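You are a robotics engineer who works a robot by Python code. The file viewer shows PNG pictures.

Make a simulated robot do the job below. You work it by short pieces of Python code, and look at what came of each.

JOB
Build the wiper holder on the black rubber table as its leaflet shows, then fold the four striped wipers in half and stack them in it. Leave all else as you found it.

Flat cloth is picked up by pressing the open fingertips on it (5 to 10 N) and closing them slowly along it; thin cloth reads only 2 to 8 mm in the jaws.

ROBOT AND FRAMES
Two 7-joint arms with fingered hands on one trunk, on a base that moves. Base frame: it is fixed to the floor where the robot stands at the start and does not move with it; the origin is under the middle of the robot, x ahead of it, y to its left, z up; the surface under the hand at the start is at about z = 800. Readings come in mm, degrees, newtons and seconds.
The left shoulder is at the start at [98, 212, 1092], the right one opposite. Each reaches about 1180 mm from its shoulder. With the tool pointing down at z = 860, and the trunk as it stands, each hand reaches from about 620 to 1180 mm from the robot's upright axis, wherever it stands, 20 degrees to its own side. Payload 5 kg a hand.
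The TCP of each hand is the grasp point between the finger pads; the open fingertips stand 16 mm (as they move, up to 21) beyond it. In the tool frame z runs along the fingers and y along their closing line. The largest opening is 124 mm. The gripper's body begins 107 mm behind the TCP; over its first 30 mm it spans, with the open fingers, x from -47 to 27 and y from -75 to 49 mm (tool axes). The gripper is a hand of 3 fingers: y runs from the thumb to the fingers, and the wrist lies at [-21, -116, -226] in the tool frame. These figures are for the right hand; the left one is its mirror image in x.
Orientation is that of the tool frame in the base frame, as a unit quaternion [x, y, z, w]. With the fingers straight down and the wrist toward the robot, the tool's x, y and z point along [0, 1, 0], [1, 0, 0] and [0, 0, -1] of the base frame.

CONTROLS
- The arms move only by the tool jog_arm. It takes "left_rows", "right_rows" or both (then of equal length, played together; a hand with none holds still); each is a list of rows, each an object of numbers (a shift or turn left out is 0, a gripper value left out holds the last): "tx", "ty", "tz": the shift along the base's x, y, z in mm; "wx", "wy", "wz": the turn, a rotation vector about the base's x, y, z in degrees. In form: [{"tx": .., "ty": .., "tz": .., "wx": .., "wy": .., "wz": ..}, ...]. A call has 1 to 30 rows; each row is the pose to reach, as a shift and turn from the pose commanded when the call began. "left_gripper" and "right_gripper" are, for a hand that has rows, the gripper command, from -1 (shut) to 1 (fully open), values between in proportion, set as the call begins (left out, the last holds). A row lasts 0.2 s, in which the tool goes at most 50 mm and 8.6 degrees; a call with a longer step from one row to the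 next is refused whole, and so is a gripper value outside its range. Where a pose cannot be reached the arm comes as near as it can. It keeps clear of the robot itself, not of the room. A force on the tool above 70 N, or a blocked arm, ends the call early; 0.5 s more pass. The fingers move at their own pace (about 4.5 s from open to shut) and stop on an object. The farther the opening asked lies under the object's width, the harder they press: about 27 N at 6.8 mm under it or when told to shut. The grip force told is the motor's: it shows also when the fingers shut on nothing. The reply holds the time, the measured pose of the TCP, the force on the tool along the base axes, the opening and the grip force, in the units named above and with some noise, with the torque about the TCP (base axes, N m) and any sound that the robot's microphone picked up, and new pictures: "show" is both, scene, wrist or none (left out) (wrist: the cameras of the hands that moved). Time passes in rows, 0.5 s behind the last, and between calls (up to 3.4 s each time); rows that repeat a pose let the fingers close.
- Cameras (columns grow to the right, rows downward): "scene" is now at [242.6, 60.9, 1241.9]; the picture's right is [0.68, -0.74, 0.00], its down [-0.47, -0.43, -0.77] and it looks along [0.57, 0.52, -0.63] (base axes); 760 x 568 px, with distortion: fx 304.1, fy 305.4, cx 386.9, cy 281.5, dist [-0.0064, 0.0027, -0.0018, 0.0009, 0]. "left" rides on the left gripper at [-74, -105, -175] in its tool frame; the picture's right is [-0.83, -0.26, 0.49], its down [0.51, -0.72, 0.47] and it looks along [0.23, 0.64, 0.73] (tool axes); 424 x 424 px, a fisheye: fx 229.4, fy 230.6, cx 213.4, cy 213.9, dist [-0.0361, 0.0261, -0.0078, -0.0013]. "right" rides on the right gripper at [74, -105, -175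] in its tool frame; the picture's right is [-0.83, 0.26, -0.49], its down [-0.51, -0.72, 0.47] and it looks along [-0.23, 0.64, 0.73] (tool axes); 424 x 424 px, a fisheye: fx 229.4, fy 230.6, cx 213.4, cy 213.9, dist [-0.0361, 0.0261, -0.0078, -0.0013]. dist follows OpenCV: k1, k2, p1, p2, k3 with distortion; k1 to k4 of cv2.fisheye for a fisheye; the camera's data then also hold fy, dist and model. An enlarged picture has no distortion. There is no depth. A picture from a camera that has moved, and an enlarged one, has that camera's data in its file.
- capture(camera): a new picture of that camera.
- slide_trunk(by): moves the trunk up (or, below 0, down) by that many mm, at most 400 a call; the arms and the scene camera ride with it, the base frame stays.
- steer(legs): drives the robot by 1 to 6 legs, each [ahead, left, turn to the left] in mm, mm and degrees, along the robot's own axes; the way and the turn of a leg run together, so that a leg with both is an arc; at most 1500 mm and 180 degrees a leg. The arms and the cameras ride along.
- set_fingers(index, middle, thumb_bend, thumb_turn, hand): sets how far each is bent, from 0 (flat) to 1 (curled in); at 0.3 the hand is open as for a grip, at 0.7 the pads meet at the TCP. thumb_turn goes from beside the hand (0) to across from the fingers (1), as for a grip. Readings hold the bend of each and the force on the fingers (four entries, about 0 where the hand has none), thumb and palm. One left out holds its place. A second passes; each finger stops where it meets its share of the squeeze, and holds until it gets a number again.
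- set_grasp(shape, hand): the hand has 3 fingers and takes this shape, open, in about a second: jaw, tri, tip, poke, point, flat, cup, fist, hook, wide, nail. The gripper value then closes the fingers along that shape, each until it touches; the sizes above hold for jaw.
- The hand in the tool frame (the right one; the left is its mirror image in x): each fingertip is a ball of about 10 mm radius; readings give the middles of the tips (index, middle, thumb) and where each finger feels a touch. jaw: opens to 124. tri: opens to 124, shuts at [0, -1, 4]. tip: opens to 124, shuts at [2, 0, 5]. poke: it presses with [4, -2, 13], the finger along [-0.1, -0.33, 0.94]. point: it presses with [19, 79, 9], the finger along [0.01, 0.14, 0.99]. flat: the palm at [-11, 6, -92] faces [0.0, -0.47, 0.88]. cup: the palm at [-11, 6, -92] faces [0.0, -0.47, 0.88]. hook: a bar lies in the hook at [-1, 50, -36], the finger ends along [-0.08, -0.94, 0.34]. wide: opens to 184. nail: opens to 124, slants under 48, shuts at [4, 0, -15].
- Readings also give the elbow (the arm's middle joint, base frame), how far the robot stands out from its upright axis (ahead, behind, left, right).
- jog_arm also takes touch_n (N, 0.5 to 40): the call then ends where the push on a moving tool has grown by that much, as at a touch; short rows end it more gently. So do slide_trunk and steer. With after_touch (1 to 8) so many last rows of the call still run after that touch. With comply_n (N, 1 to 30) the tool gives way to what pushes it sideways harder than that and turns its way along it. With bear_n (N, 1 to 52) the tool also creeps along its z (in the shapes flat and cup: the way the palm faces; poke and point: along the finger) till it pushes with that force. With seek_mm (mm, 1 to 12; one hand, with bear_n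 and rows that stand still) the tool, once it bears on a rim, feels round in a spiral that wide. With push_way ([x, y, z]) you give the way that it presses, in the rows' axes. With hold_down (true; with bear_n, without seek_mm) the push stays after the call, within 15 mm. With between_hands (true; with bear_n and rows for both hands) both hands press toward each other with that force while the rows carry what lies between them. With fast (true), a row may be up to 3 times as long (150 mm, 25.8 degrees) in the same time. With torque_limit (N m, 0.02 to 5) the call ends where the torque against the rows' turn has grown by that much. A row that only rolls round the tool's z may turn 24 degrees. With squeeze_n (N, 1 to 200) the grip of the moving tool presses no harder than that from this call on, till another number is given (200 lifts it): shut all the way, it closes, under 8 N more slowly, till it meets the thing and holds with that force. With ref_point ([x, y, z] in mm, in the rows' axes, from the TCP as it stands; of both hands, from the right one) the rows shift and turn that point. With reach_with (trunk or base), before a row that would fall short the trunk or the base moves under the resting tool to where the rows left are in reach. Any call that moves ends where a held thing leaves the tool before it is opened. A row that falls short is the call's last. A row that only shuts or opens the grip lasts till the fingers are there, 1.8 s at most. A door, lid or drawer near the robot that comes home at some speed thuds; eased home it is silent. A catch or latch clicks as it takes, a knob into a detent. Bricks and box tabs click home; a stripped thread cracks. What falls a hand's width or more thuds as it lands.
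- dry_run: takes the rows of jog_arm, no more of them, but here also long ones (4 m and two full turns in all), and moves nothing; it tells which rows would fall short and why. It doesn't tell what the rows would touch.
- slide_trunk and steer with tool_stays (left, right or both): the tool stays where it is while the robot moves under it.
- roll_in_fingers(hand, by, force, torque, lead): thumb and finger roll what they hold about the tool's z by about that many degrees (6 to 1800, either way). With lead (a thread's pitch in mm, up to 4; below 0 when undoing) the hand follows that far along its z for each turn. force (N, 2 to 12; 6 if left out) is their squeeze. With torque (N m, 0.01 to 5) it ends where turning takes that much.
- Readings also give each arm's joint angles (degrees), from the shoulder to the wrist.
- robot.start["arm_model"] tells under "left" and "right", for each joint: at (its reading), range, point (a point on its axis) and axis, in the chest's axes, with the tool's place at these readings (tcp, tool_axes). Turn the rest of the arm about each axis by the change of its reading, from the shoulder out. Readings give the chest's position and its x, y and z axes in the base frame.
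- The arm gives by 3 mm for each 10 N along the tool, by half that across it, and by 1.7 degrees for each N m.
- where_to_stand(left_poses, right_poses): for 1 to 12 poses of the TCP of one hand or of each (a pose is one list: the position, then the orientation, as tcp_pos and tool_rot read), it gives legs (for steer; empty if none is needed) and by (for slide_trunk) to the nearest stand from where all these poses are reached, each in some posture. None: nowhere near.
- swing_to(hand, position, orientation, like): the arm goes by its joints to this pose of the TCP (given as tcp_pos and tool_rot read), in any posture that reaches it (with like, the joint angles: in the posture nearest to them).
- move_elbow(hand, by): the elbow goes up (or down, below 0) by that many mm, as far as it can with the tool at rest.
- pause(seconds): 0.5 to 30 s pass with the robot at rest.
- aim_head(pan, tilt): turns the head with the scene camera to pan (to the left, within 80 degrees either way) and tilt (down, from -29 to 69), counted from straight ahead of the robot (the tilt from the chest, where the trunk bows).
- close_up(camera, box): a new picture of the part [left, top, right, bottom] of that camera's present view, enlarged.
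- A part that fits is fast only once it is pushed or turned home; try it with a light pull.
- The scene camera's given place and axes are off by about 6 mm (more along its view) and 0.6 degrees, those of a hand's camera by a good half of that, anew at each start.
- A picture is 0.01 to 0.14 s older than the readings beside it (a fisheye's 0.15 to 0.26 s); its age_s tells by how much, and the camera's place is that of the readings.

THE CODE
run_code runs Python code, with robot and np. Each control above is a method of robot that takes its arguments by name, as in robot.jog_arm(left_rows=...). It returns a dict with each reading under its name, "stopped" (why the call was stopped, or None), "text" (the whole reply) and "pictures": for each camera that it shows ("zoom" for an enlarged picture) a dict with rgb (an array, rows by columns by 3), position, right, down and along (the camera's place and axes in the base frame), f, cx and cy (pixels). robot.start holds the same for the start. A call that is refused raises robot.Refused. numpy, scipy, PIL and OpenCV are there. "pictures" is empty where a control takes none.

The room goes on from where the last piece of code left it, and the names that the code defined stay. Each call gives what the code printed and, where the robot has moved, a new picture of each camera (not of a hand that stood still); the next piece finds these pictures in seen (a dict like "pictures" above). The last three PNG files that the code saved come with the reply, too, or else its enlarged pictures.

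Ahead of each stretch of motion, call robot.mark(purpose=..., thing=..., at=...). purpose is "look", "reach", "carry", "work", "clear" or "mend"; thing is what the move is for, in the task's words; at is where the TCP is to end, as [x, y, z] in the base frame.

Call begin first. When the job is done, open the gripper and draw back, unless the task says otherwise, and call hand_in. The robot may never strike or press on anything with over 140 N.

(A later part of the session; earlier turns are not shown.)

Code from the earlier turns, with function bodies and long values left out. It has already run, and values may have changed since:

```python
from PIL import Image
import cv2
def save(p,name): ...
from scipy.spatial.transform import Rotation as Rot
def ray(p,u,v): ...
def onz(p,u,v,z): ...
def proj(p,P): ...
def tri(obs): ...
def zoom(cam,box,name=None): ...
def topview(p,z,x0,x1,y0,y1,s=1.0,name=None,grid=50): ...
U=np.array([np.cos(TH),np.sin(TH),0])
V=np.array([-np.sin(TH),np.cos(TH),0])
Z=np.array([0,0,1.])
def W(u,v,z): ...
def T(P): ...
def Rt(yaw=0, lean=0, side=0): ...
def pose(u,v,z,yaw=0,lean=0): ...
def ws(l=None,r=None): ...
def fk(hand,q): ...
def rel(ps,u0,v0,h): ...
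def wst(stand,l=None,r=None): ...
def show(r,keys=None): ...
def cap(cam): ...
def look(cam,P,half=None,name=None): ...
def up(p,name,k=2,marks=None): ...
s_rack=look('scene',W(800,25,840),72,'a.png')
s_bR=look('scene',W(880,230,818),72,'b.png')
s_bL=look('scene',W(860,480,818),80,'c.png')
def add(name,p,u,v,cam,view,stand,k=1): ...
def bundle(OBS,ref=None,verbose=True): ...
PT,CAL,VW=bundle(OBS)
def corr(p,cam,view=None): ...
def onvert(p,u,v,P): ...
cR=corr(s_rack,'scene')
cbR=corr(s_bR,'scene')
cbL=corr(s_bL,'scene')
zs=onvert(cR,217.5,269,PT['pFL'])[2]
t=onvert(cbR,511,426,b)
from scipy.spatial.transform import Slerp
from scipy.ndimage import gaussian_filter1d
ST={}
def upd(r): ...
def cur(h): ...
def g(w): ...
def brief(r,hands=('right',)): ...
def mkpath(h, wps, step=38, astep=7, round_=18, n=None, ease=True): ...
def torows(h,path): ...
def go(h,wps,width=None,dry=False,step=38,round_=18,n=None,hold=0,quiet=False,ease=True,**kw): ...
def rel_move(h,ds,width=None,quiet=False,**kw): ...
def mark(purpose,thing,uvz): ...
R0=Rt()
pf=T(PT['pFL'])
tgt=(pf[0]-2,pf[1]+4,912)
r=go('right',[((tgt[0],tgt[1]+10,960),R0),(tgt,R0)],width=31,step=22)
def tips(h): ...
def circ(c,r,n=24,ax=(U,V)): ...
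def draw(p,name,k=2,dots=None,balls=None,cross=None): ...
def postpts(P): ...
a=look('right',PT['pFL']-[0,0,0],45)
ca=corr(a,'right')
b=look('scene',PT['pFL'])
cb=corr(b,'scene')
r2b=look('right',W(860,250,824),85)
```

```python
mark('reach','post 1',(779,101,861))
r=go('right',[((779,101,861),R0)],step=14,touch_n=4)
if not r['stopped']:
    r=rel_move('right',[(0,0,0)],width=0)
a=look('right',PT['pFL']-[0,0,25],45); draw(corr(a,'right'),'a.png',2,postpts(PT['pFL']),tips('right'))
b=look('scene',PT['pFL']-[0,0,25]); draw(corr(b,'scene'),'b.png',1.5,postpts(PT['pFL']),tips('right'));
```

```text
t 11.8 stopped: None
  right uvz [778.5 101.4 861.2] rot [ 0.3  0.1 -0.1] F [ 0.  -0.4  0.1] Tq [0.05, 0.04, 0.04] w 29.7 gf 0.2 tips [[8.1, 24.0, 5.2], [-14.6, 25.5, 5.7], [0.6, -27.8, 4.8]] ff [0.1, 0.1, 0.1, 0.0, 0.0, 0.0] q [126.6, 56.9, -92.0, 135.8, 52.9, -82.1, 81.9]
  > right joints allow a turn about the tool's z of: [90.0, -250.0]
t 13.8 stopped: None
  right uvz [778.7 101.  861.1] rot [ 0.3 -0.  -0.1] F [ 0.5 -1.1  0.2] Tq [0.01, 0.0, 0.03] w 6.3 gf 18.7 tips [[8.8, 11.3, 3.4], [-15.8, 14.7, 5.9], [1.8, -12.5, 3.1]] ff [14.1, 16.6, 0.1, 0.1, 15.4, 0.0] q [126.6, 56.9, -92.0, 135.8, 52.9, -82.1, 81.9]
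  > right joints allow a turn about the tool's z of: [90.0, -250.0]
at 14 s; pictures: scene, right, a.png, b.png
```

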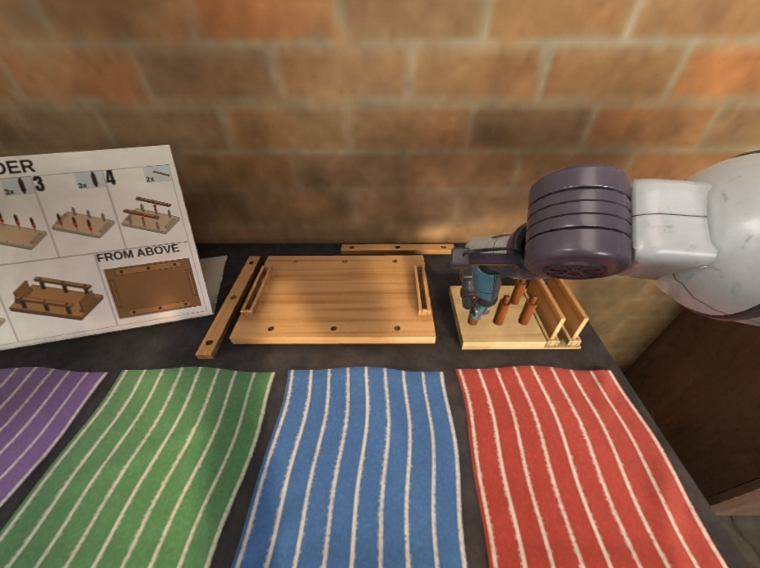

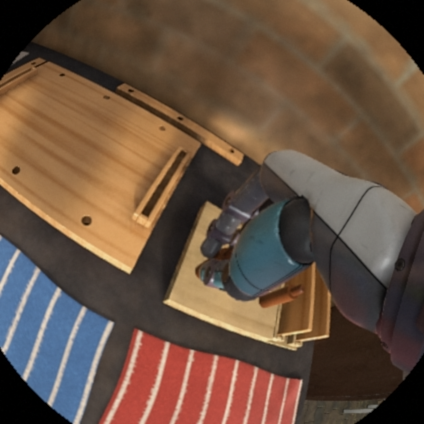

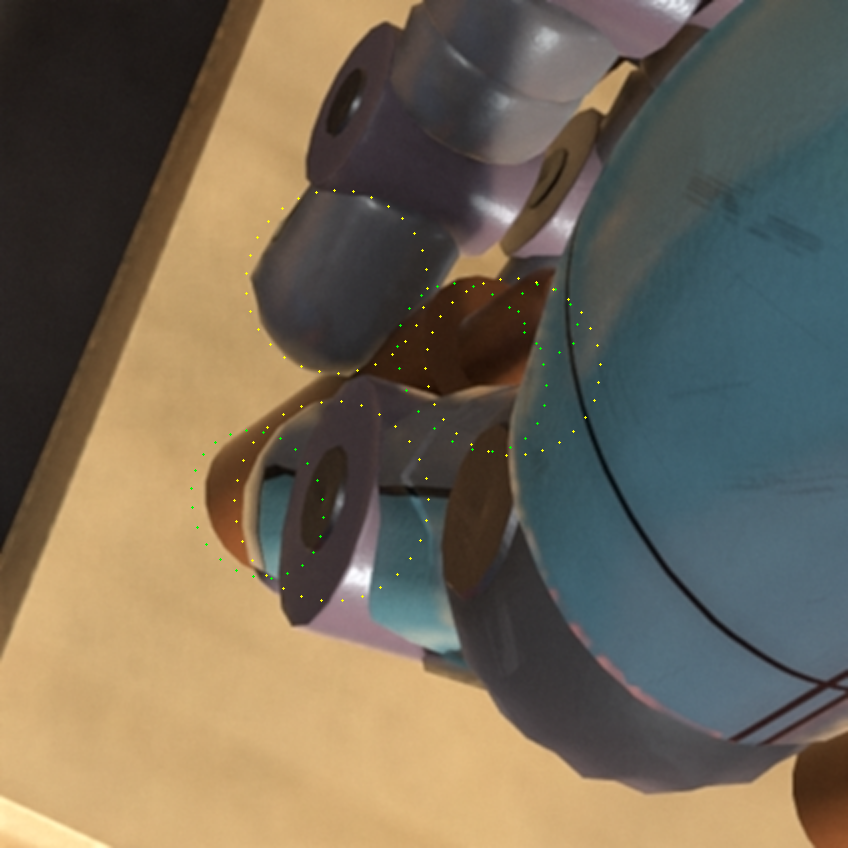

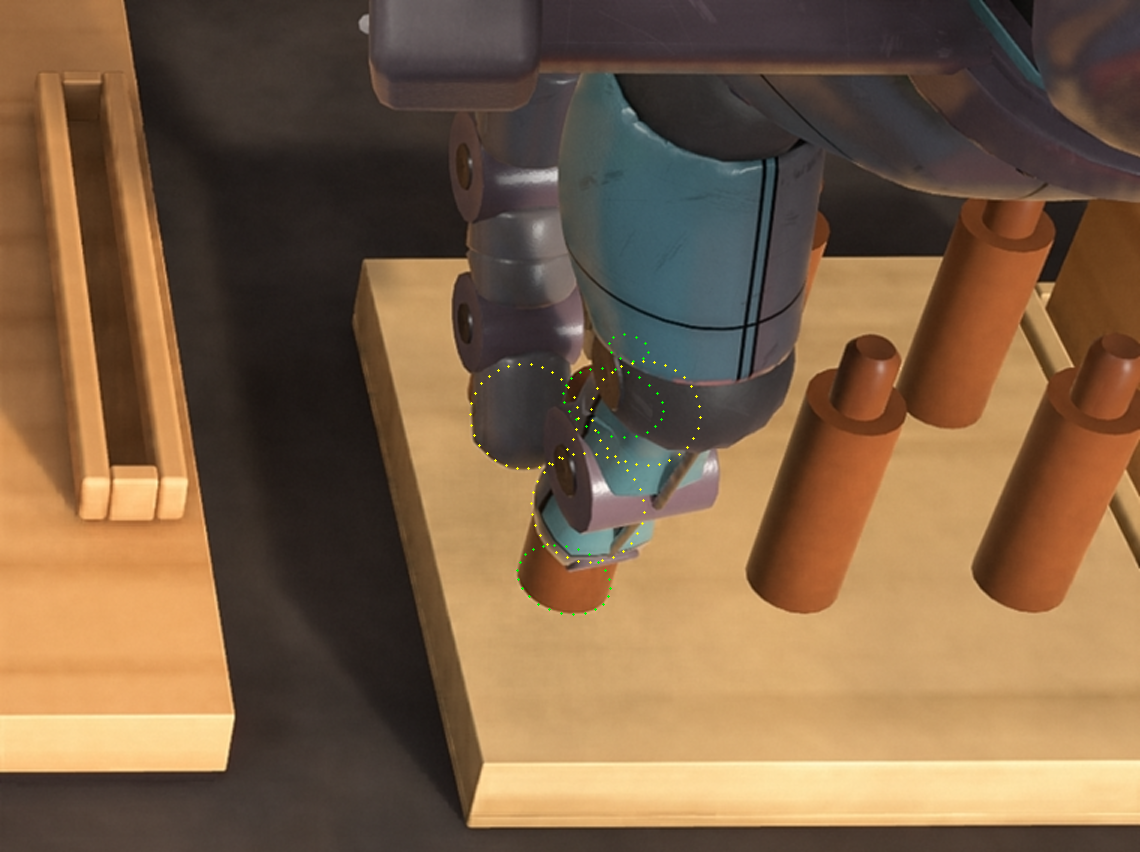

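```python
p,_=cur('right'); p=T(p); off=pf[:2]-p[:2]; print(off)
hb=T(PT['hBL']); tg=(hb[0]-off[0],hb[1]-off[1],883)
mark('carry','post 1',(tg[0],tg[1],863))
r=go('right',[((p[0],p[1],905),R0),((p[0]+30,p[1]+70,925),R0),((tg[0]-20,tg[1]-40,915),R0),(tg,R0)],step=30,round_=10)
def heldpts(P): # P = middle of the post's lower shoulder
    return np.r_[circ(P,9),circ(P-[0,0,14],3.5,10),circ(P-[0,0,11],5,12)]
def checkpost(hole,off,dz=38.9):
    p,_=cur('right'); P=p+W(off[0],off[1],-dz)
    a=look('right',hole+[0,0,15],36); ca=corr(a,'right'); draw(ca,'a.png',2,np.r_[heldpts(P),circ(hole,5.7)],tips('right'))
    b=look('scene',hole+[0,0,20],40); cb=corr(b,'scene'); draw(cb,'b.png',1.5,np.r_[heldpts(P),circ(hole,5.7)],tips('right'))
    return ca,cb
ca,cb=checkpost(PT['hBL'],off)
```

```text
[ 1.2 -3.3]
t 17.8 stopped: None
  right uvz [951.2 455.4 882.7] rot [-0.3  0.   0.4] F [ 0.2 -0.2 -0.1] Tq [0.03, 0.03, 0.03] w 5.3 gf 19.0 tips [[9.3, 10.1, 3.7], [-15.5, 13.5, 5.8], [1.8, -12.5, 3.1]] ff [16.4, 20.4, 0.0, 0.0, 16.0, 0.1] q [129.0, 7.8, -91.9, 88.9, 56.5, -83.4, 83.0]
  > right joints allow a turn about the tool's z of: [110.0, -170.0]
at 18 s; pictures: scene, right, a.png, b.png
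```

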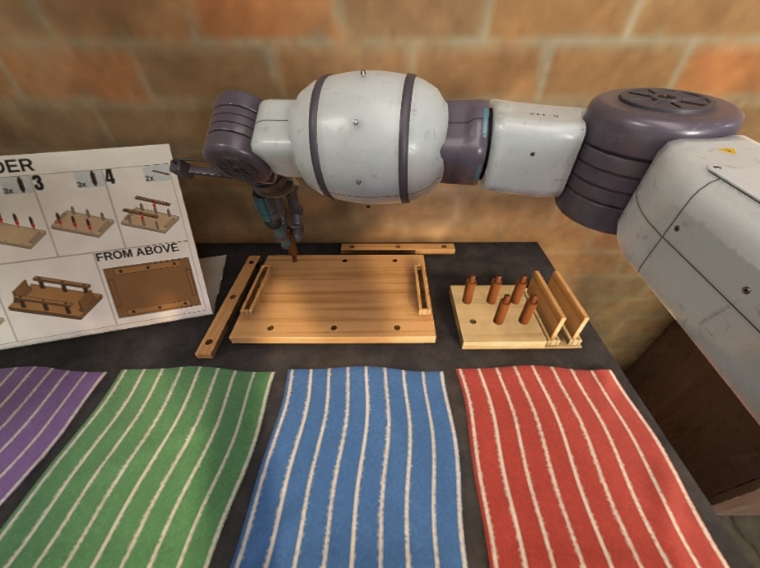

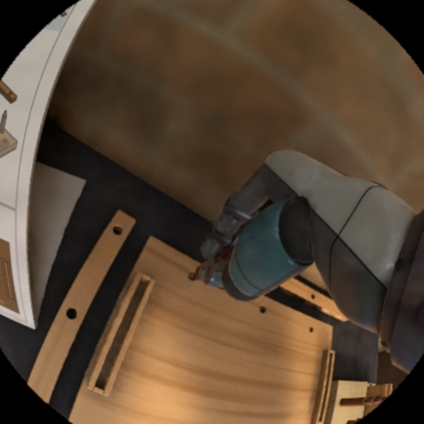

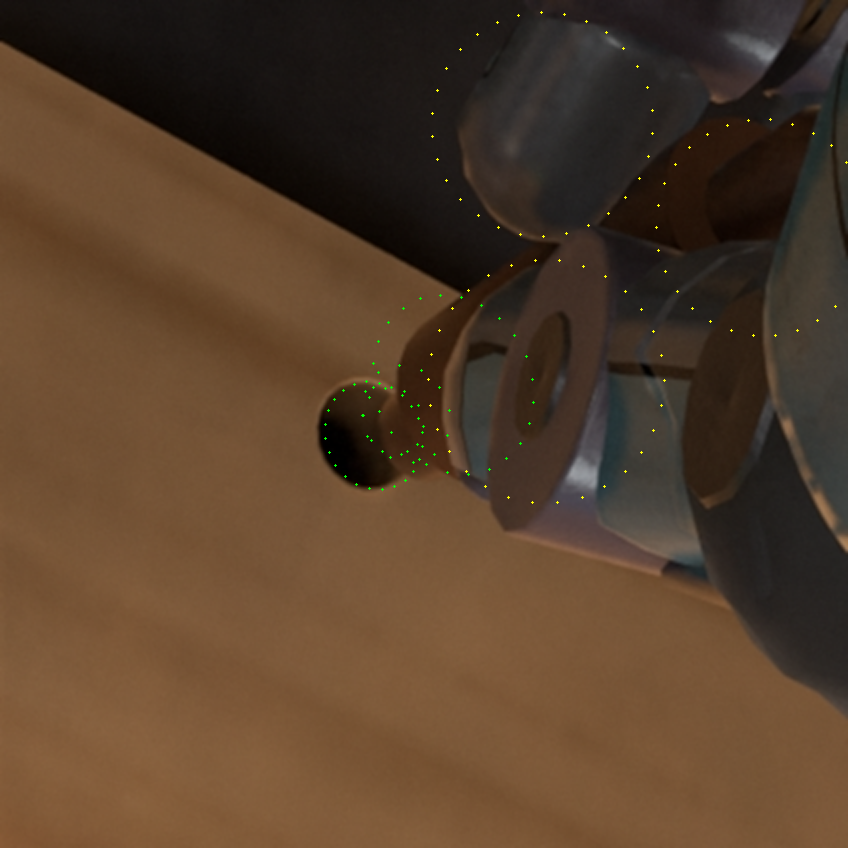

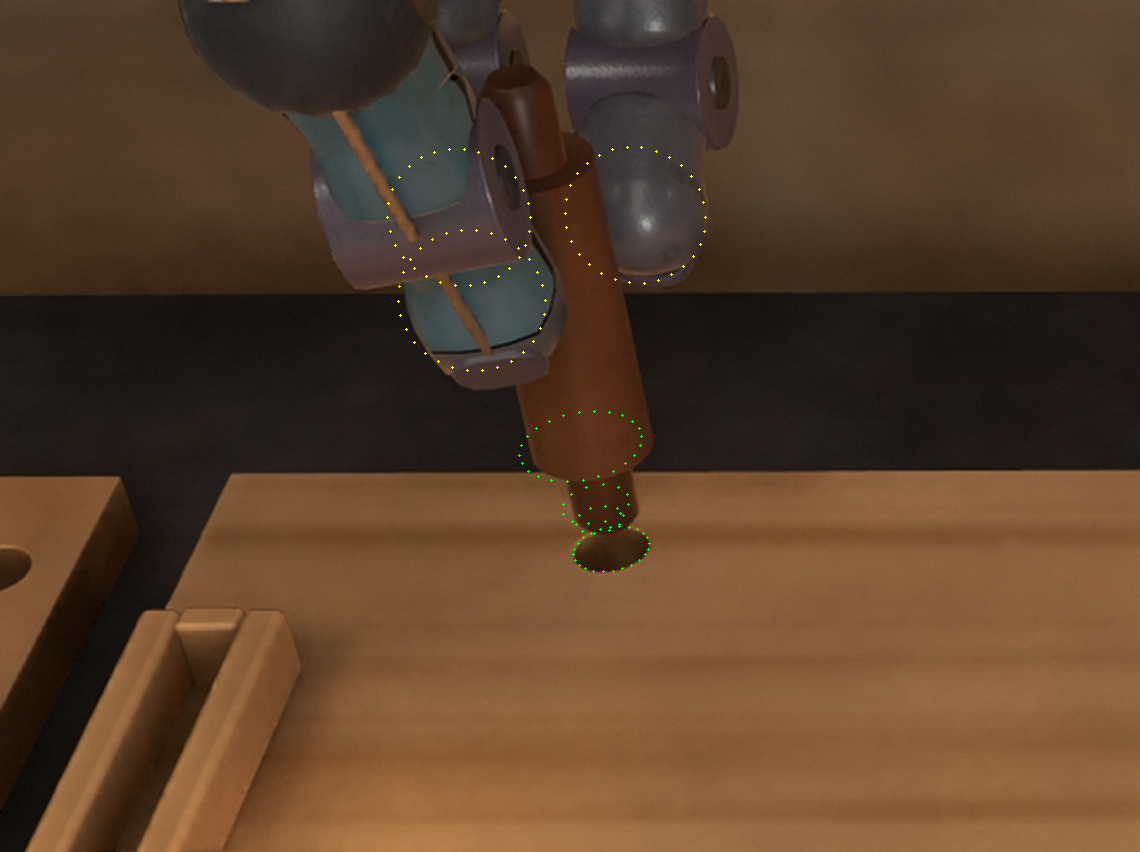

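```python
def solve_shift(P,views):
    A=[];b=[]
    for p,k,s in views:
        J=np.array([(proj(p,P+e)[0]-proj(p,P)[0])*k for e in (U,V,Z)]).T
        sc_=np.linalg.norm(J,2); A.append(J/sc_); b.append(np.array(s)/sc_)
    A=np.vstack(A);b=np.concatenate(b)
    d=np.linalg.lstsq(A,b,rcond=None)[0]; return d,A@d-b
p,_=cur('right'); P=p+W(off[0],off[1],-38.9-11)
print(T(P),T(PT['hBL']))
print(solve_shift(P,[(ca,2,(24,14)),(cb,1.5,(9,-1))]))
```

```text
[952.5 452.1 832.8] [952.9 451.6 823.8]
(array([-1.1, -2.2,  1.4]), array([-0.4,  0.1,  0.2, -0.3]))
at 18 s; pictures: none, as the robot has not moved
```

```python
mark('work','post 1',(952.7,457,862))
r=rel_move('right',[(1.5,1.7,-3)]+[(1.5,1.7,-z) for z in (7,11,15,18,21,24,26)],touch_n=8)
ca,cb=checkpost(PT['hBL'],off)
```

```text
t 20.2 stopped: stopped in row 8 (right hand): the force on the tool changed by as much as was asked; the commanded pose now lies on the row's line, as far along as the tool got
  right uvz [953.1 457.2 862.3] rot [-0.3  0.   0.4] F [-0.2 -0.2  3. ] Tq [-0.1, 0.05, -0.01] w 6.6 gf 26.8 tips [[8.8, 10.3, 2.7], [-14.8, 14.2, 4.7], [1.8, -12.5, 3.1]] ff [21.0, 24.9, 0.0, 0.1, 24.0, 0.2] q [127.4, 7.5, -92.4, 88.4, 54.8, -82.7, 83.3]
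  > right joints allow a turn about the tool's z of: [110.0, -170.0]
  > stopped in row 8 (right hand): the force on the tool changed by as much as was asked; the commanded pose now lies on the row's line, as far along as the tool got
at 20 s; pictures: scene, right, a.png, b.png
```

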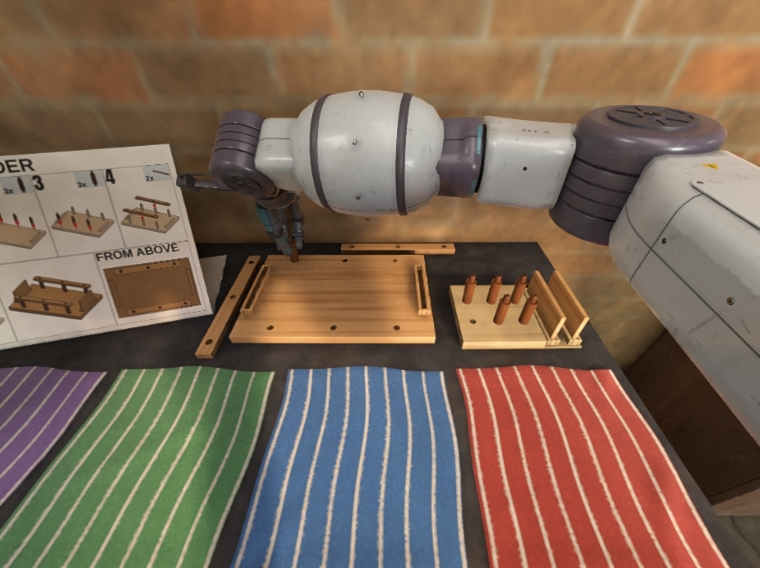

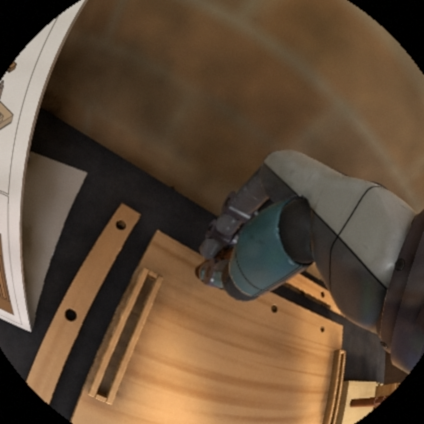

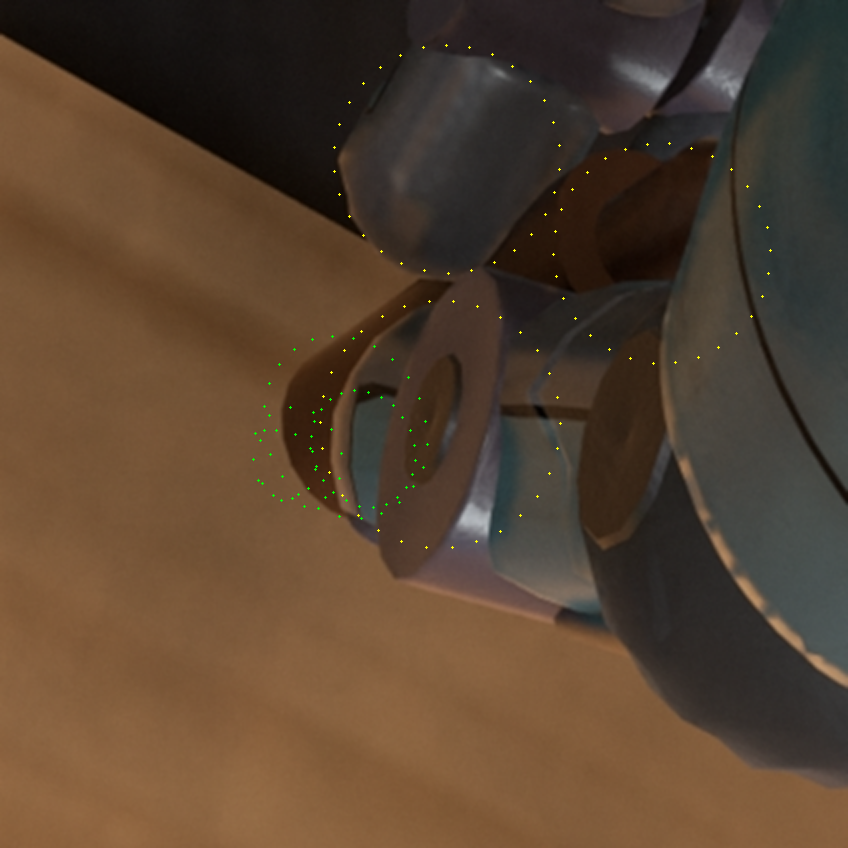

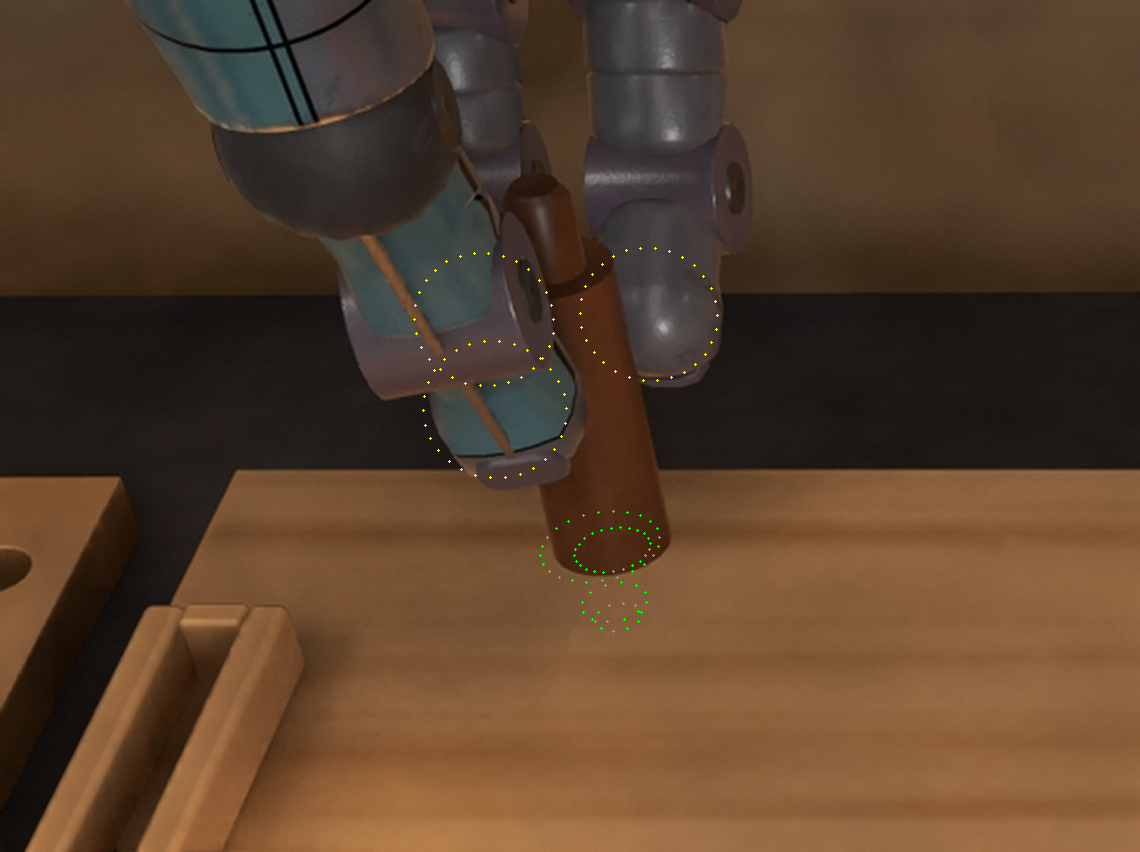

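```python
r=rel_move('right',[(0,0,0)]*6,bear_n=35)
ca,cb=checkpost(PT['hBL'],off)
```

```text
t 21.7 stopped: None
  right uvz [953.4 457.6 838.6] rot [-0.3 -0.2  0.4] F [-1.6  1.  11.7] Tq [-0.11, -0.11, -0.04] w 3.3 gf 26.9 tips [[8.6, 4.1, 2.0], [-15.6, 14.9, 5.9], [4.4, -9.3, 3.1]] ff [17.5, 25.8, 0.0, 0.0, 27.5, 0.1] q [125.6, 7.5, -93.1, 88.3, 52.8, -81.9, 84.0]
  > right joints allow a turn about the tool's z of: [110.0, -170.0]
at 22 s; pictures: scene, right, a.png, b.png
```

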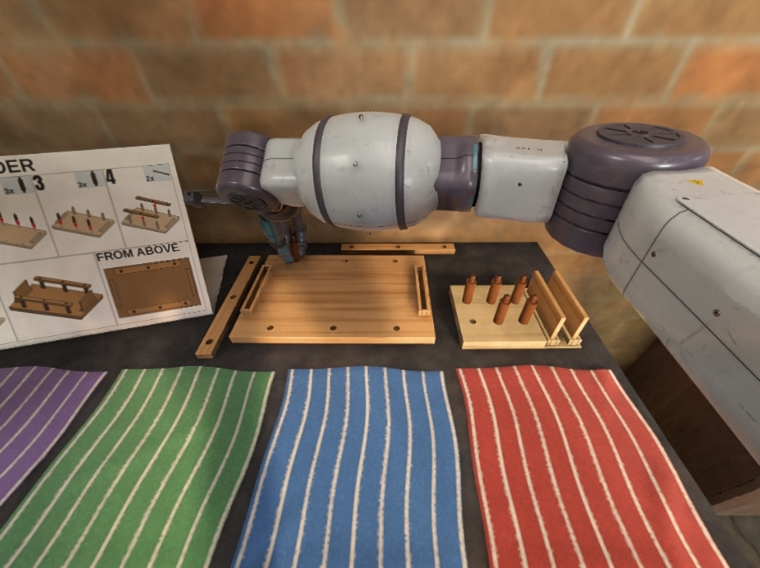

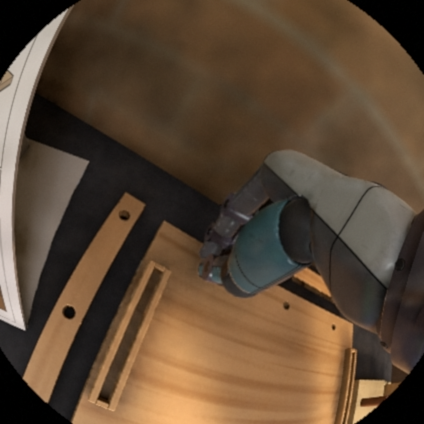

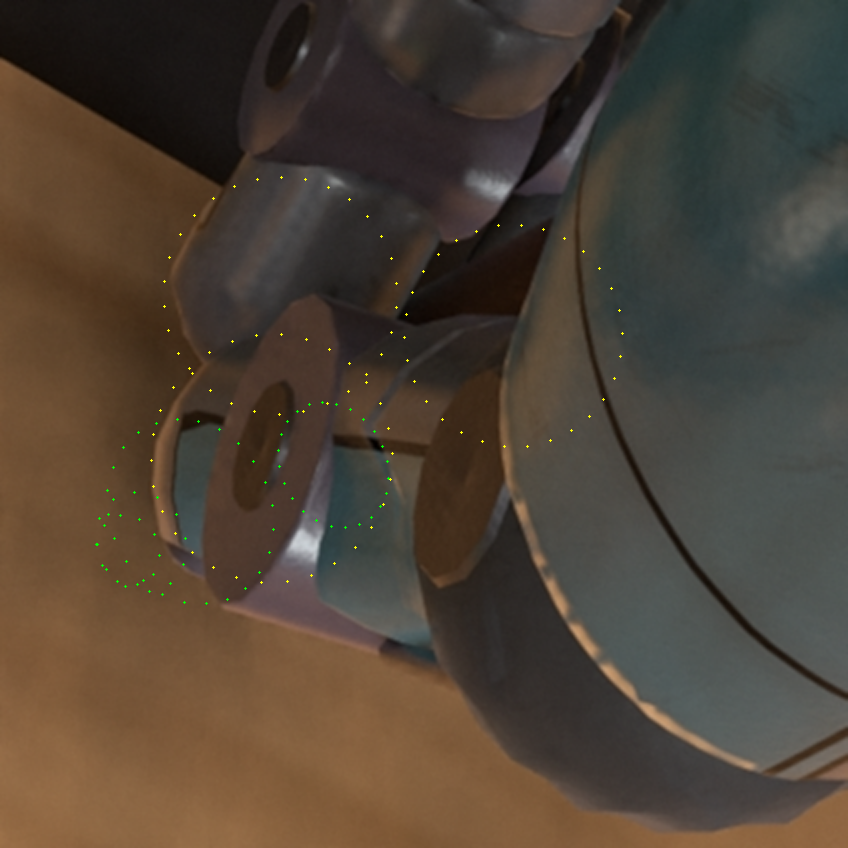

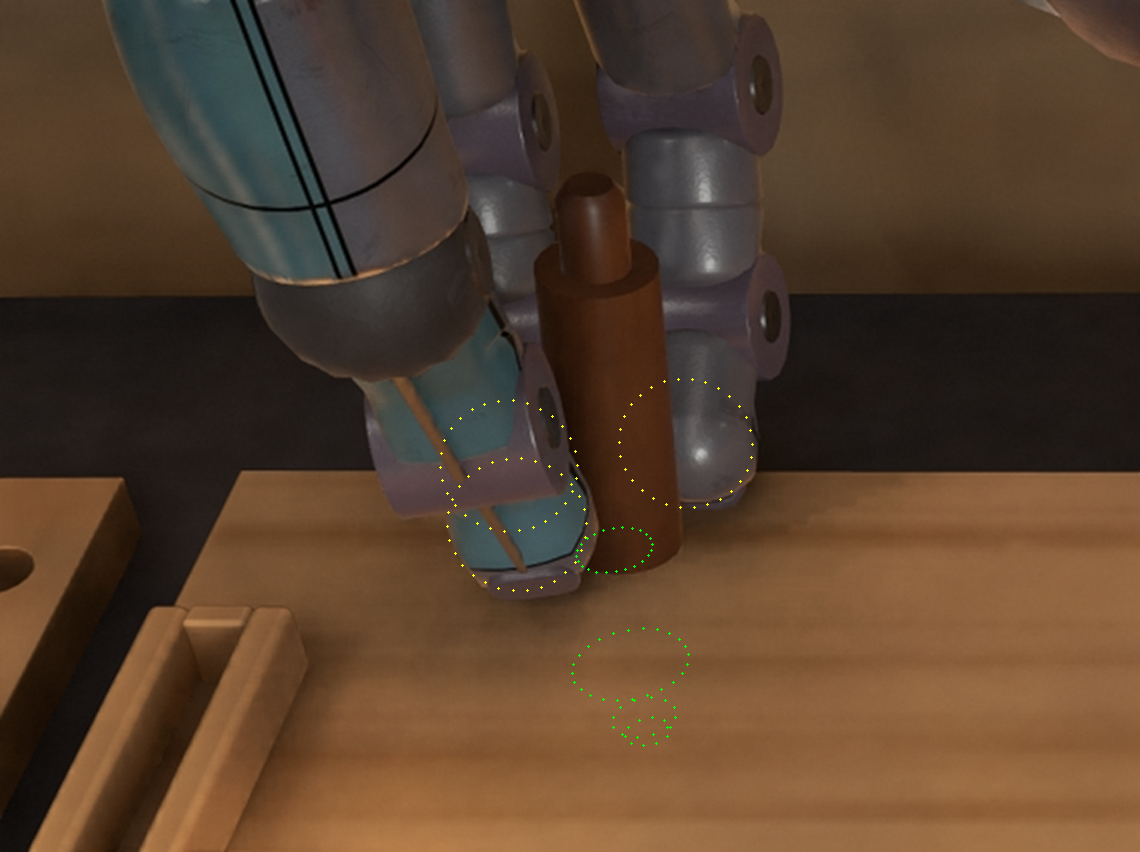

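```python
mark('mend','post 1',(951,454.5,886))
r=rel_move('right',[(0,0,0)],width=28,quiet=True)
r=go('right',[((952,454.5,860),R0),((951.5,454.5,887),R0)],step=14,round_=5)
def checktop(P):
    a=look('right',P-[0,0,25],40); ca=corr(a,'right'); draw(ca,'a.png',2,postpts(P),tips('right'))
    b=look('scene',P-[0,0,25],45); cb=corr(b,'scene'); draw(cb,'b.png',1.5,postpts(P),tips('right'))
    return ca,cb
ca,cb=checktop(PT['hBL']+[0,0,63.6])
```

```text
t 26.0 stopped: None
  right uvz [951.4 453.  880.4] rot [ 0.2  0.1 -0.1] F [ 0.3 -0.2 -0.1] Tq [0.0, 0.05, 0.01] w 29.4 gf 0.0 tips [[8.7, 24.4, 5.0], [-15.6, 23.9, 5.1], [0.1, -25.0, 3.4]] ff [0.0, 0.0, 0.0, 0.1, 0.1, 0.1] q [128.0, 8.2, -90.7, 89.2, 55.6, -84.1, 83.0]
  > right joints allow a turn about the tool's z of: [110.0, -170.0]
at 26 s; pictures: scene, right, a.png, b.png
```

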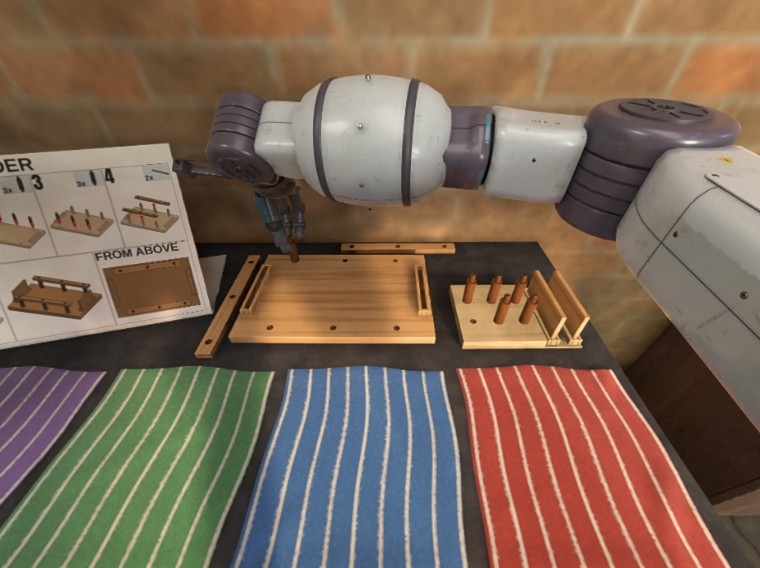

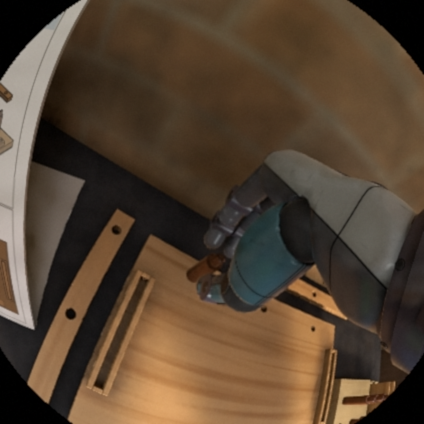

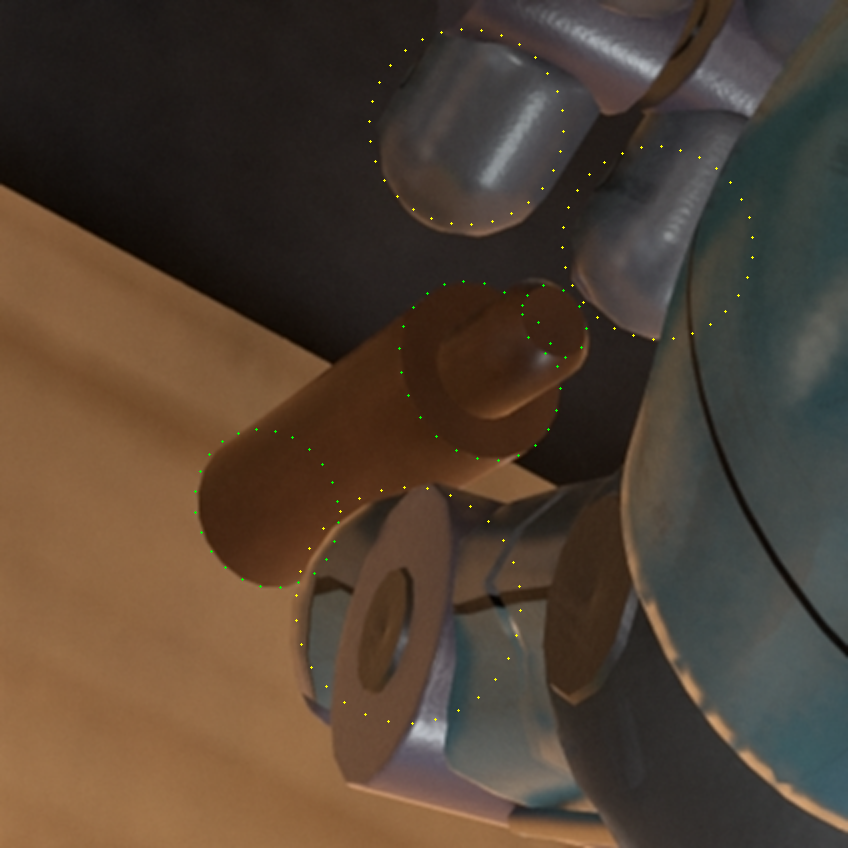

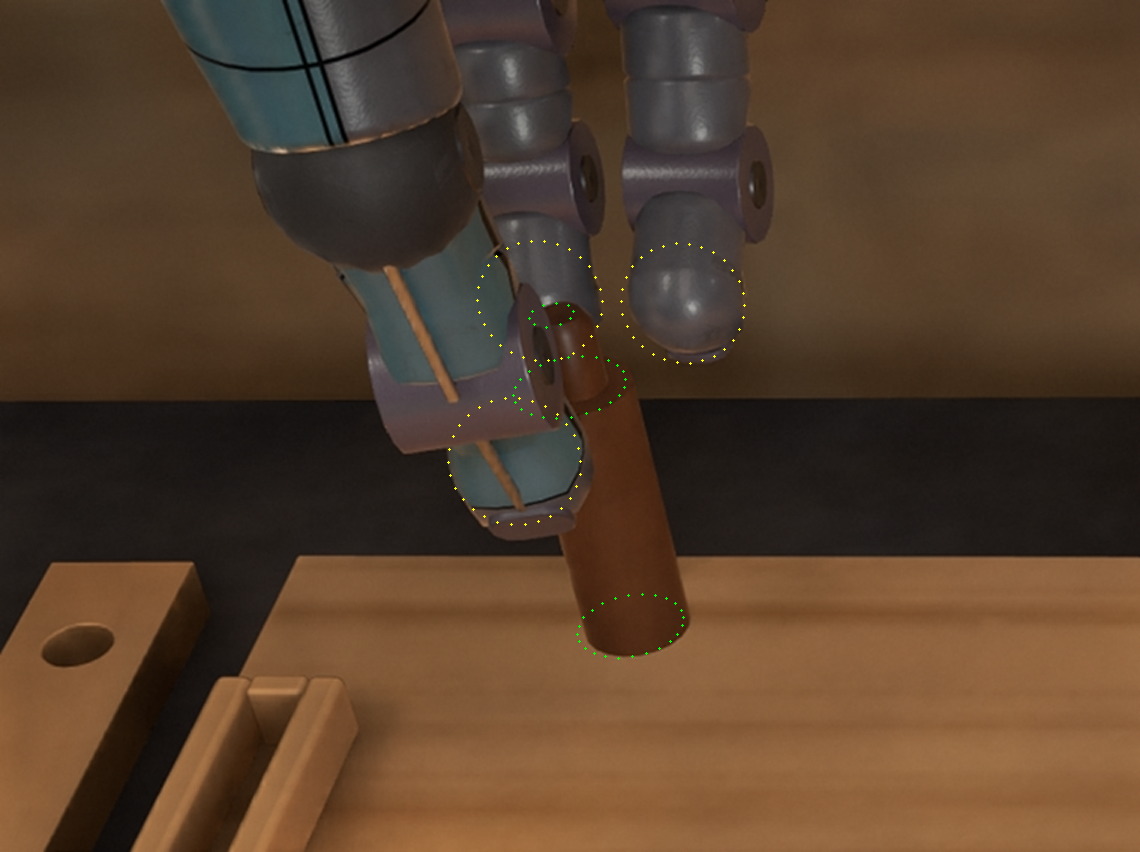

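```python
mark('work','post 1',(951.4,455.5,885))
r=go('right',[((951.4,455.5,887),R0)],n=2,quiet=True)
r=rel_move('right',[(0,0,0)],width=0)
r=rel_move('right',[(0,0,-z) for z in (3,6,9,12,14,16,16,16)],touch_n=40)
ca,cb=checktop(PT['hBL']+[0,0,63.6])
```

```text
t 28.8 stopped: None
  right uvz [950.  457.2 887.6] rot [ 0.2 -0.  -0.1] F [-2.5 -0.2  2.6] Tq [0.04, 0.13, 0.04] w 0.0 gf 17.3 tips [[7.9, 1.8, 4.3], [-15.6, 4.5, 2.8], [-4.1, -3.8, 0.1]] ff [0.1, 0.0, 0.1, 0.0, 0.0, 0.1] q [128.3, 7.8, -90.3, 89.0, 55.8, -84.6, 82.9]
  > right joints allow a turn about the tool's z of: [110.0, -170.0]
t 31.0 stopped: None
  right uvz [947.6 456.  877.8] rot [ 0.1 -0.2 -0.1] F [-10.   -2.6  13.5] Tq [-0.08, -0.09, -0.09] w 0.0 gf 13.0 tips [[9.1, 1.0, 4.5], [-14.5, 2.9, 2.4], [-2.9, -5.0, 1.4]] ff [0.1, 35.2, 0.2, 0.0, 0.1, 0.0] q [127.5, 7.8, -90.7, 89.3, 54.7, -84.5, 83.4]
  > right joints allow a turn about the tool's z of: [110.0, -170.0]
at 31 s; pictures: scene, right, a.png, b.png
```

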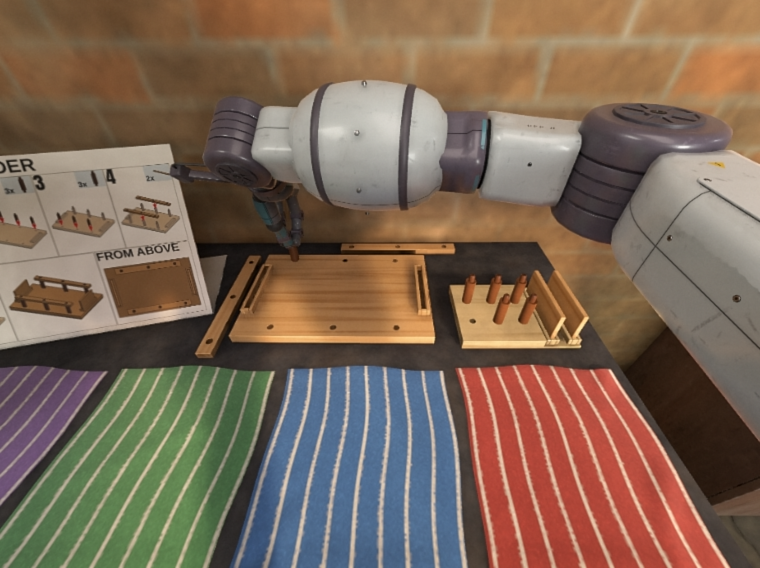

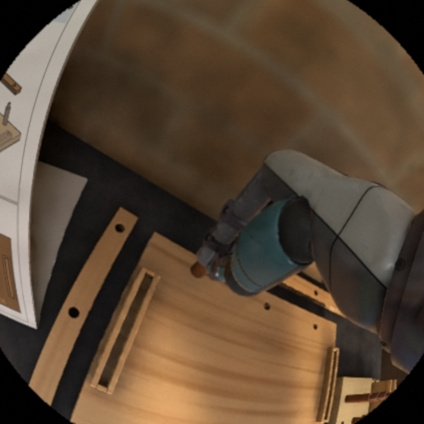

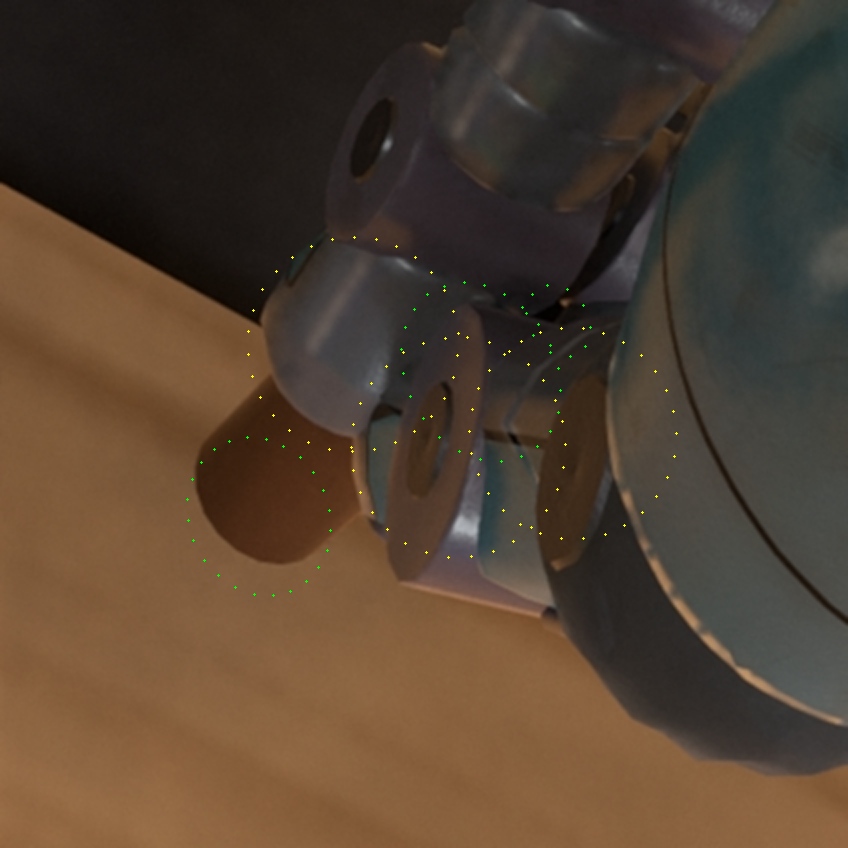

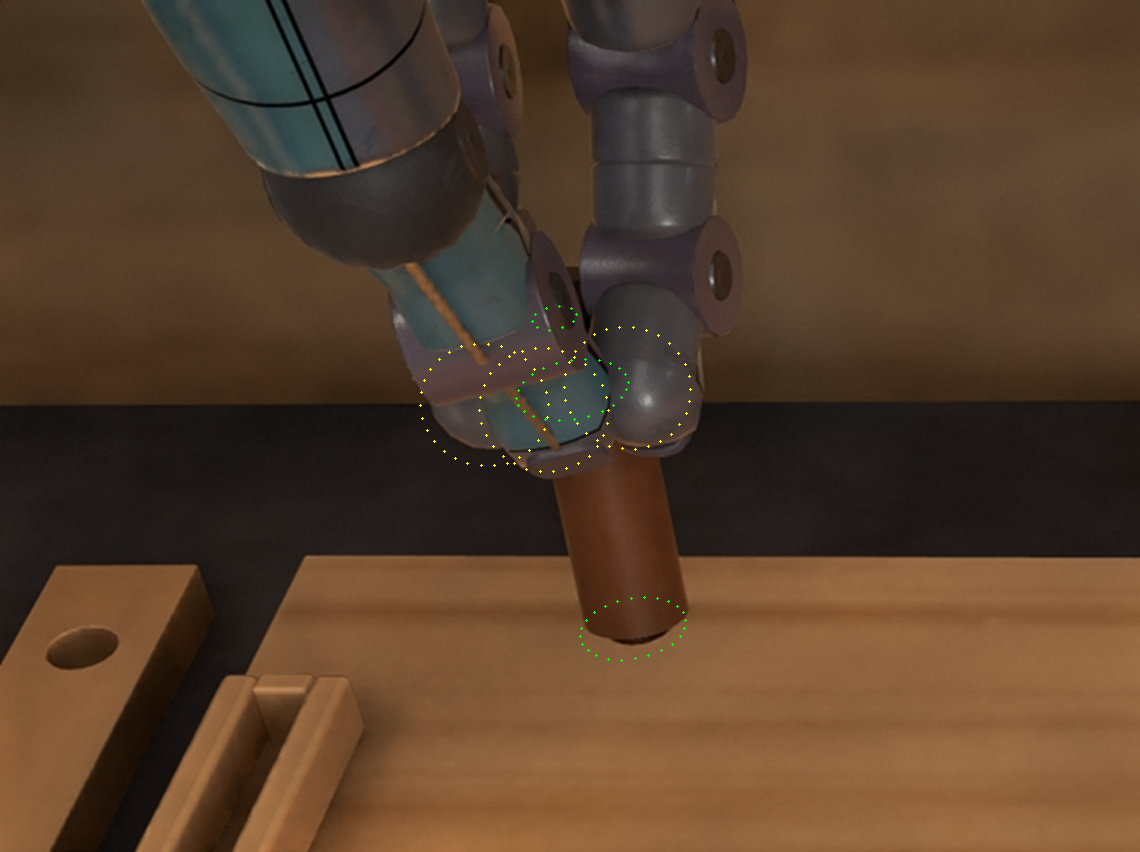

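```python
mark('mend','post 1',(948,455.5,912))
r=rel_move('right',[(-1,0,6),(-2,0,13),(-3,0,21),(-3,0,30),(-3,0,38),(-3,0,42)])
ca,cb=checktop(PT['hBL']+[0,0,63.6])
```

```text
t 33.0 stopped: None
  right uvz [948.8 455.9 913.4] rot [ 0.1  0.1 -0.1] F [-0.1 -0.3 -0.2] Tq [0.05, -0.02, 0.01] w 0.3 gf 3.0 tips [[9.5, 5.5, 5.3], [-16.2, 4.7, 4.0], [-1.6, -7.2, 1.6]] ff [0.1, 0.1, 0.0, 0.1, 0.0, 0.0] q [129.9, 7.9, -89.3, 89.1, 57.4, -85.7, 82.3]
  > right joints allow a turn about the tool's z of: [110.0, -170.0]
at 33 s; pictures: scene, right, a.png, b.png
```

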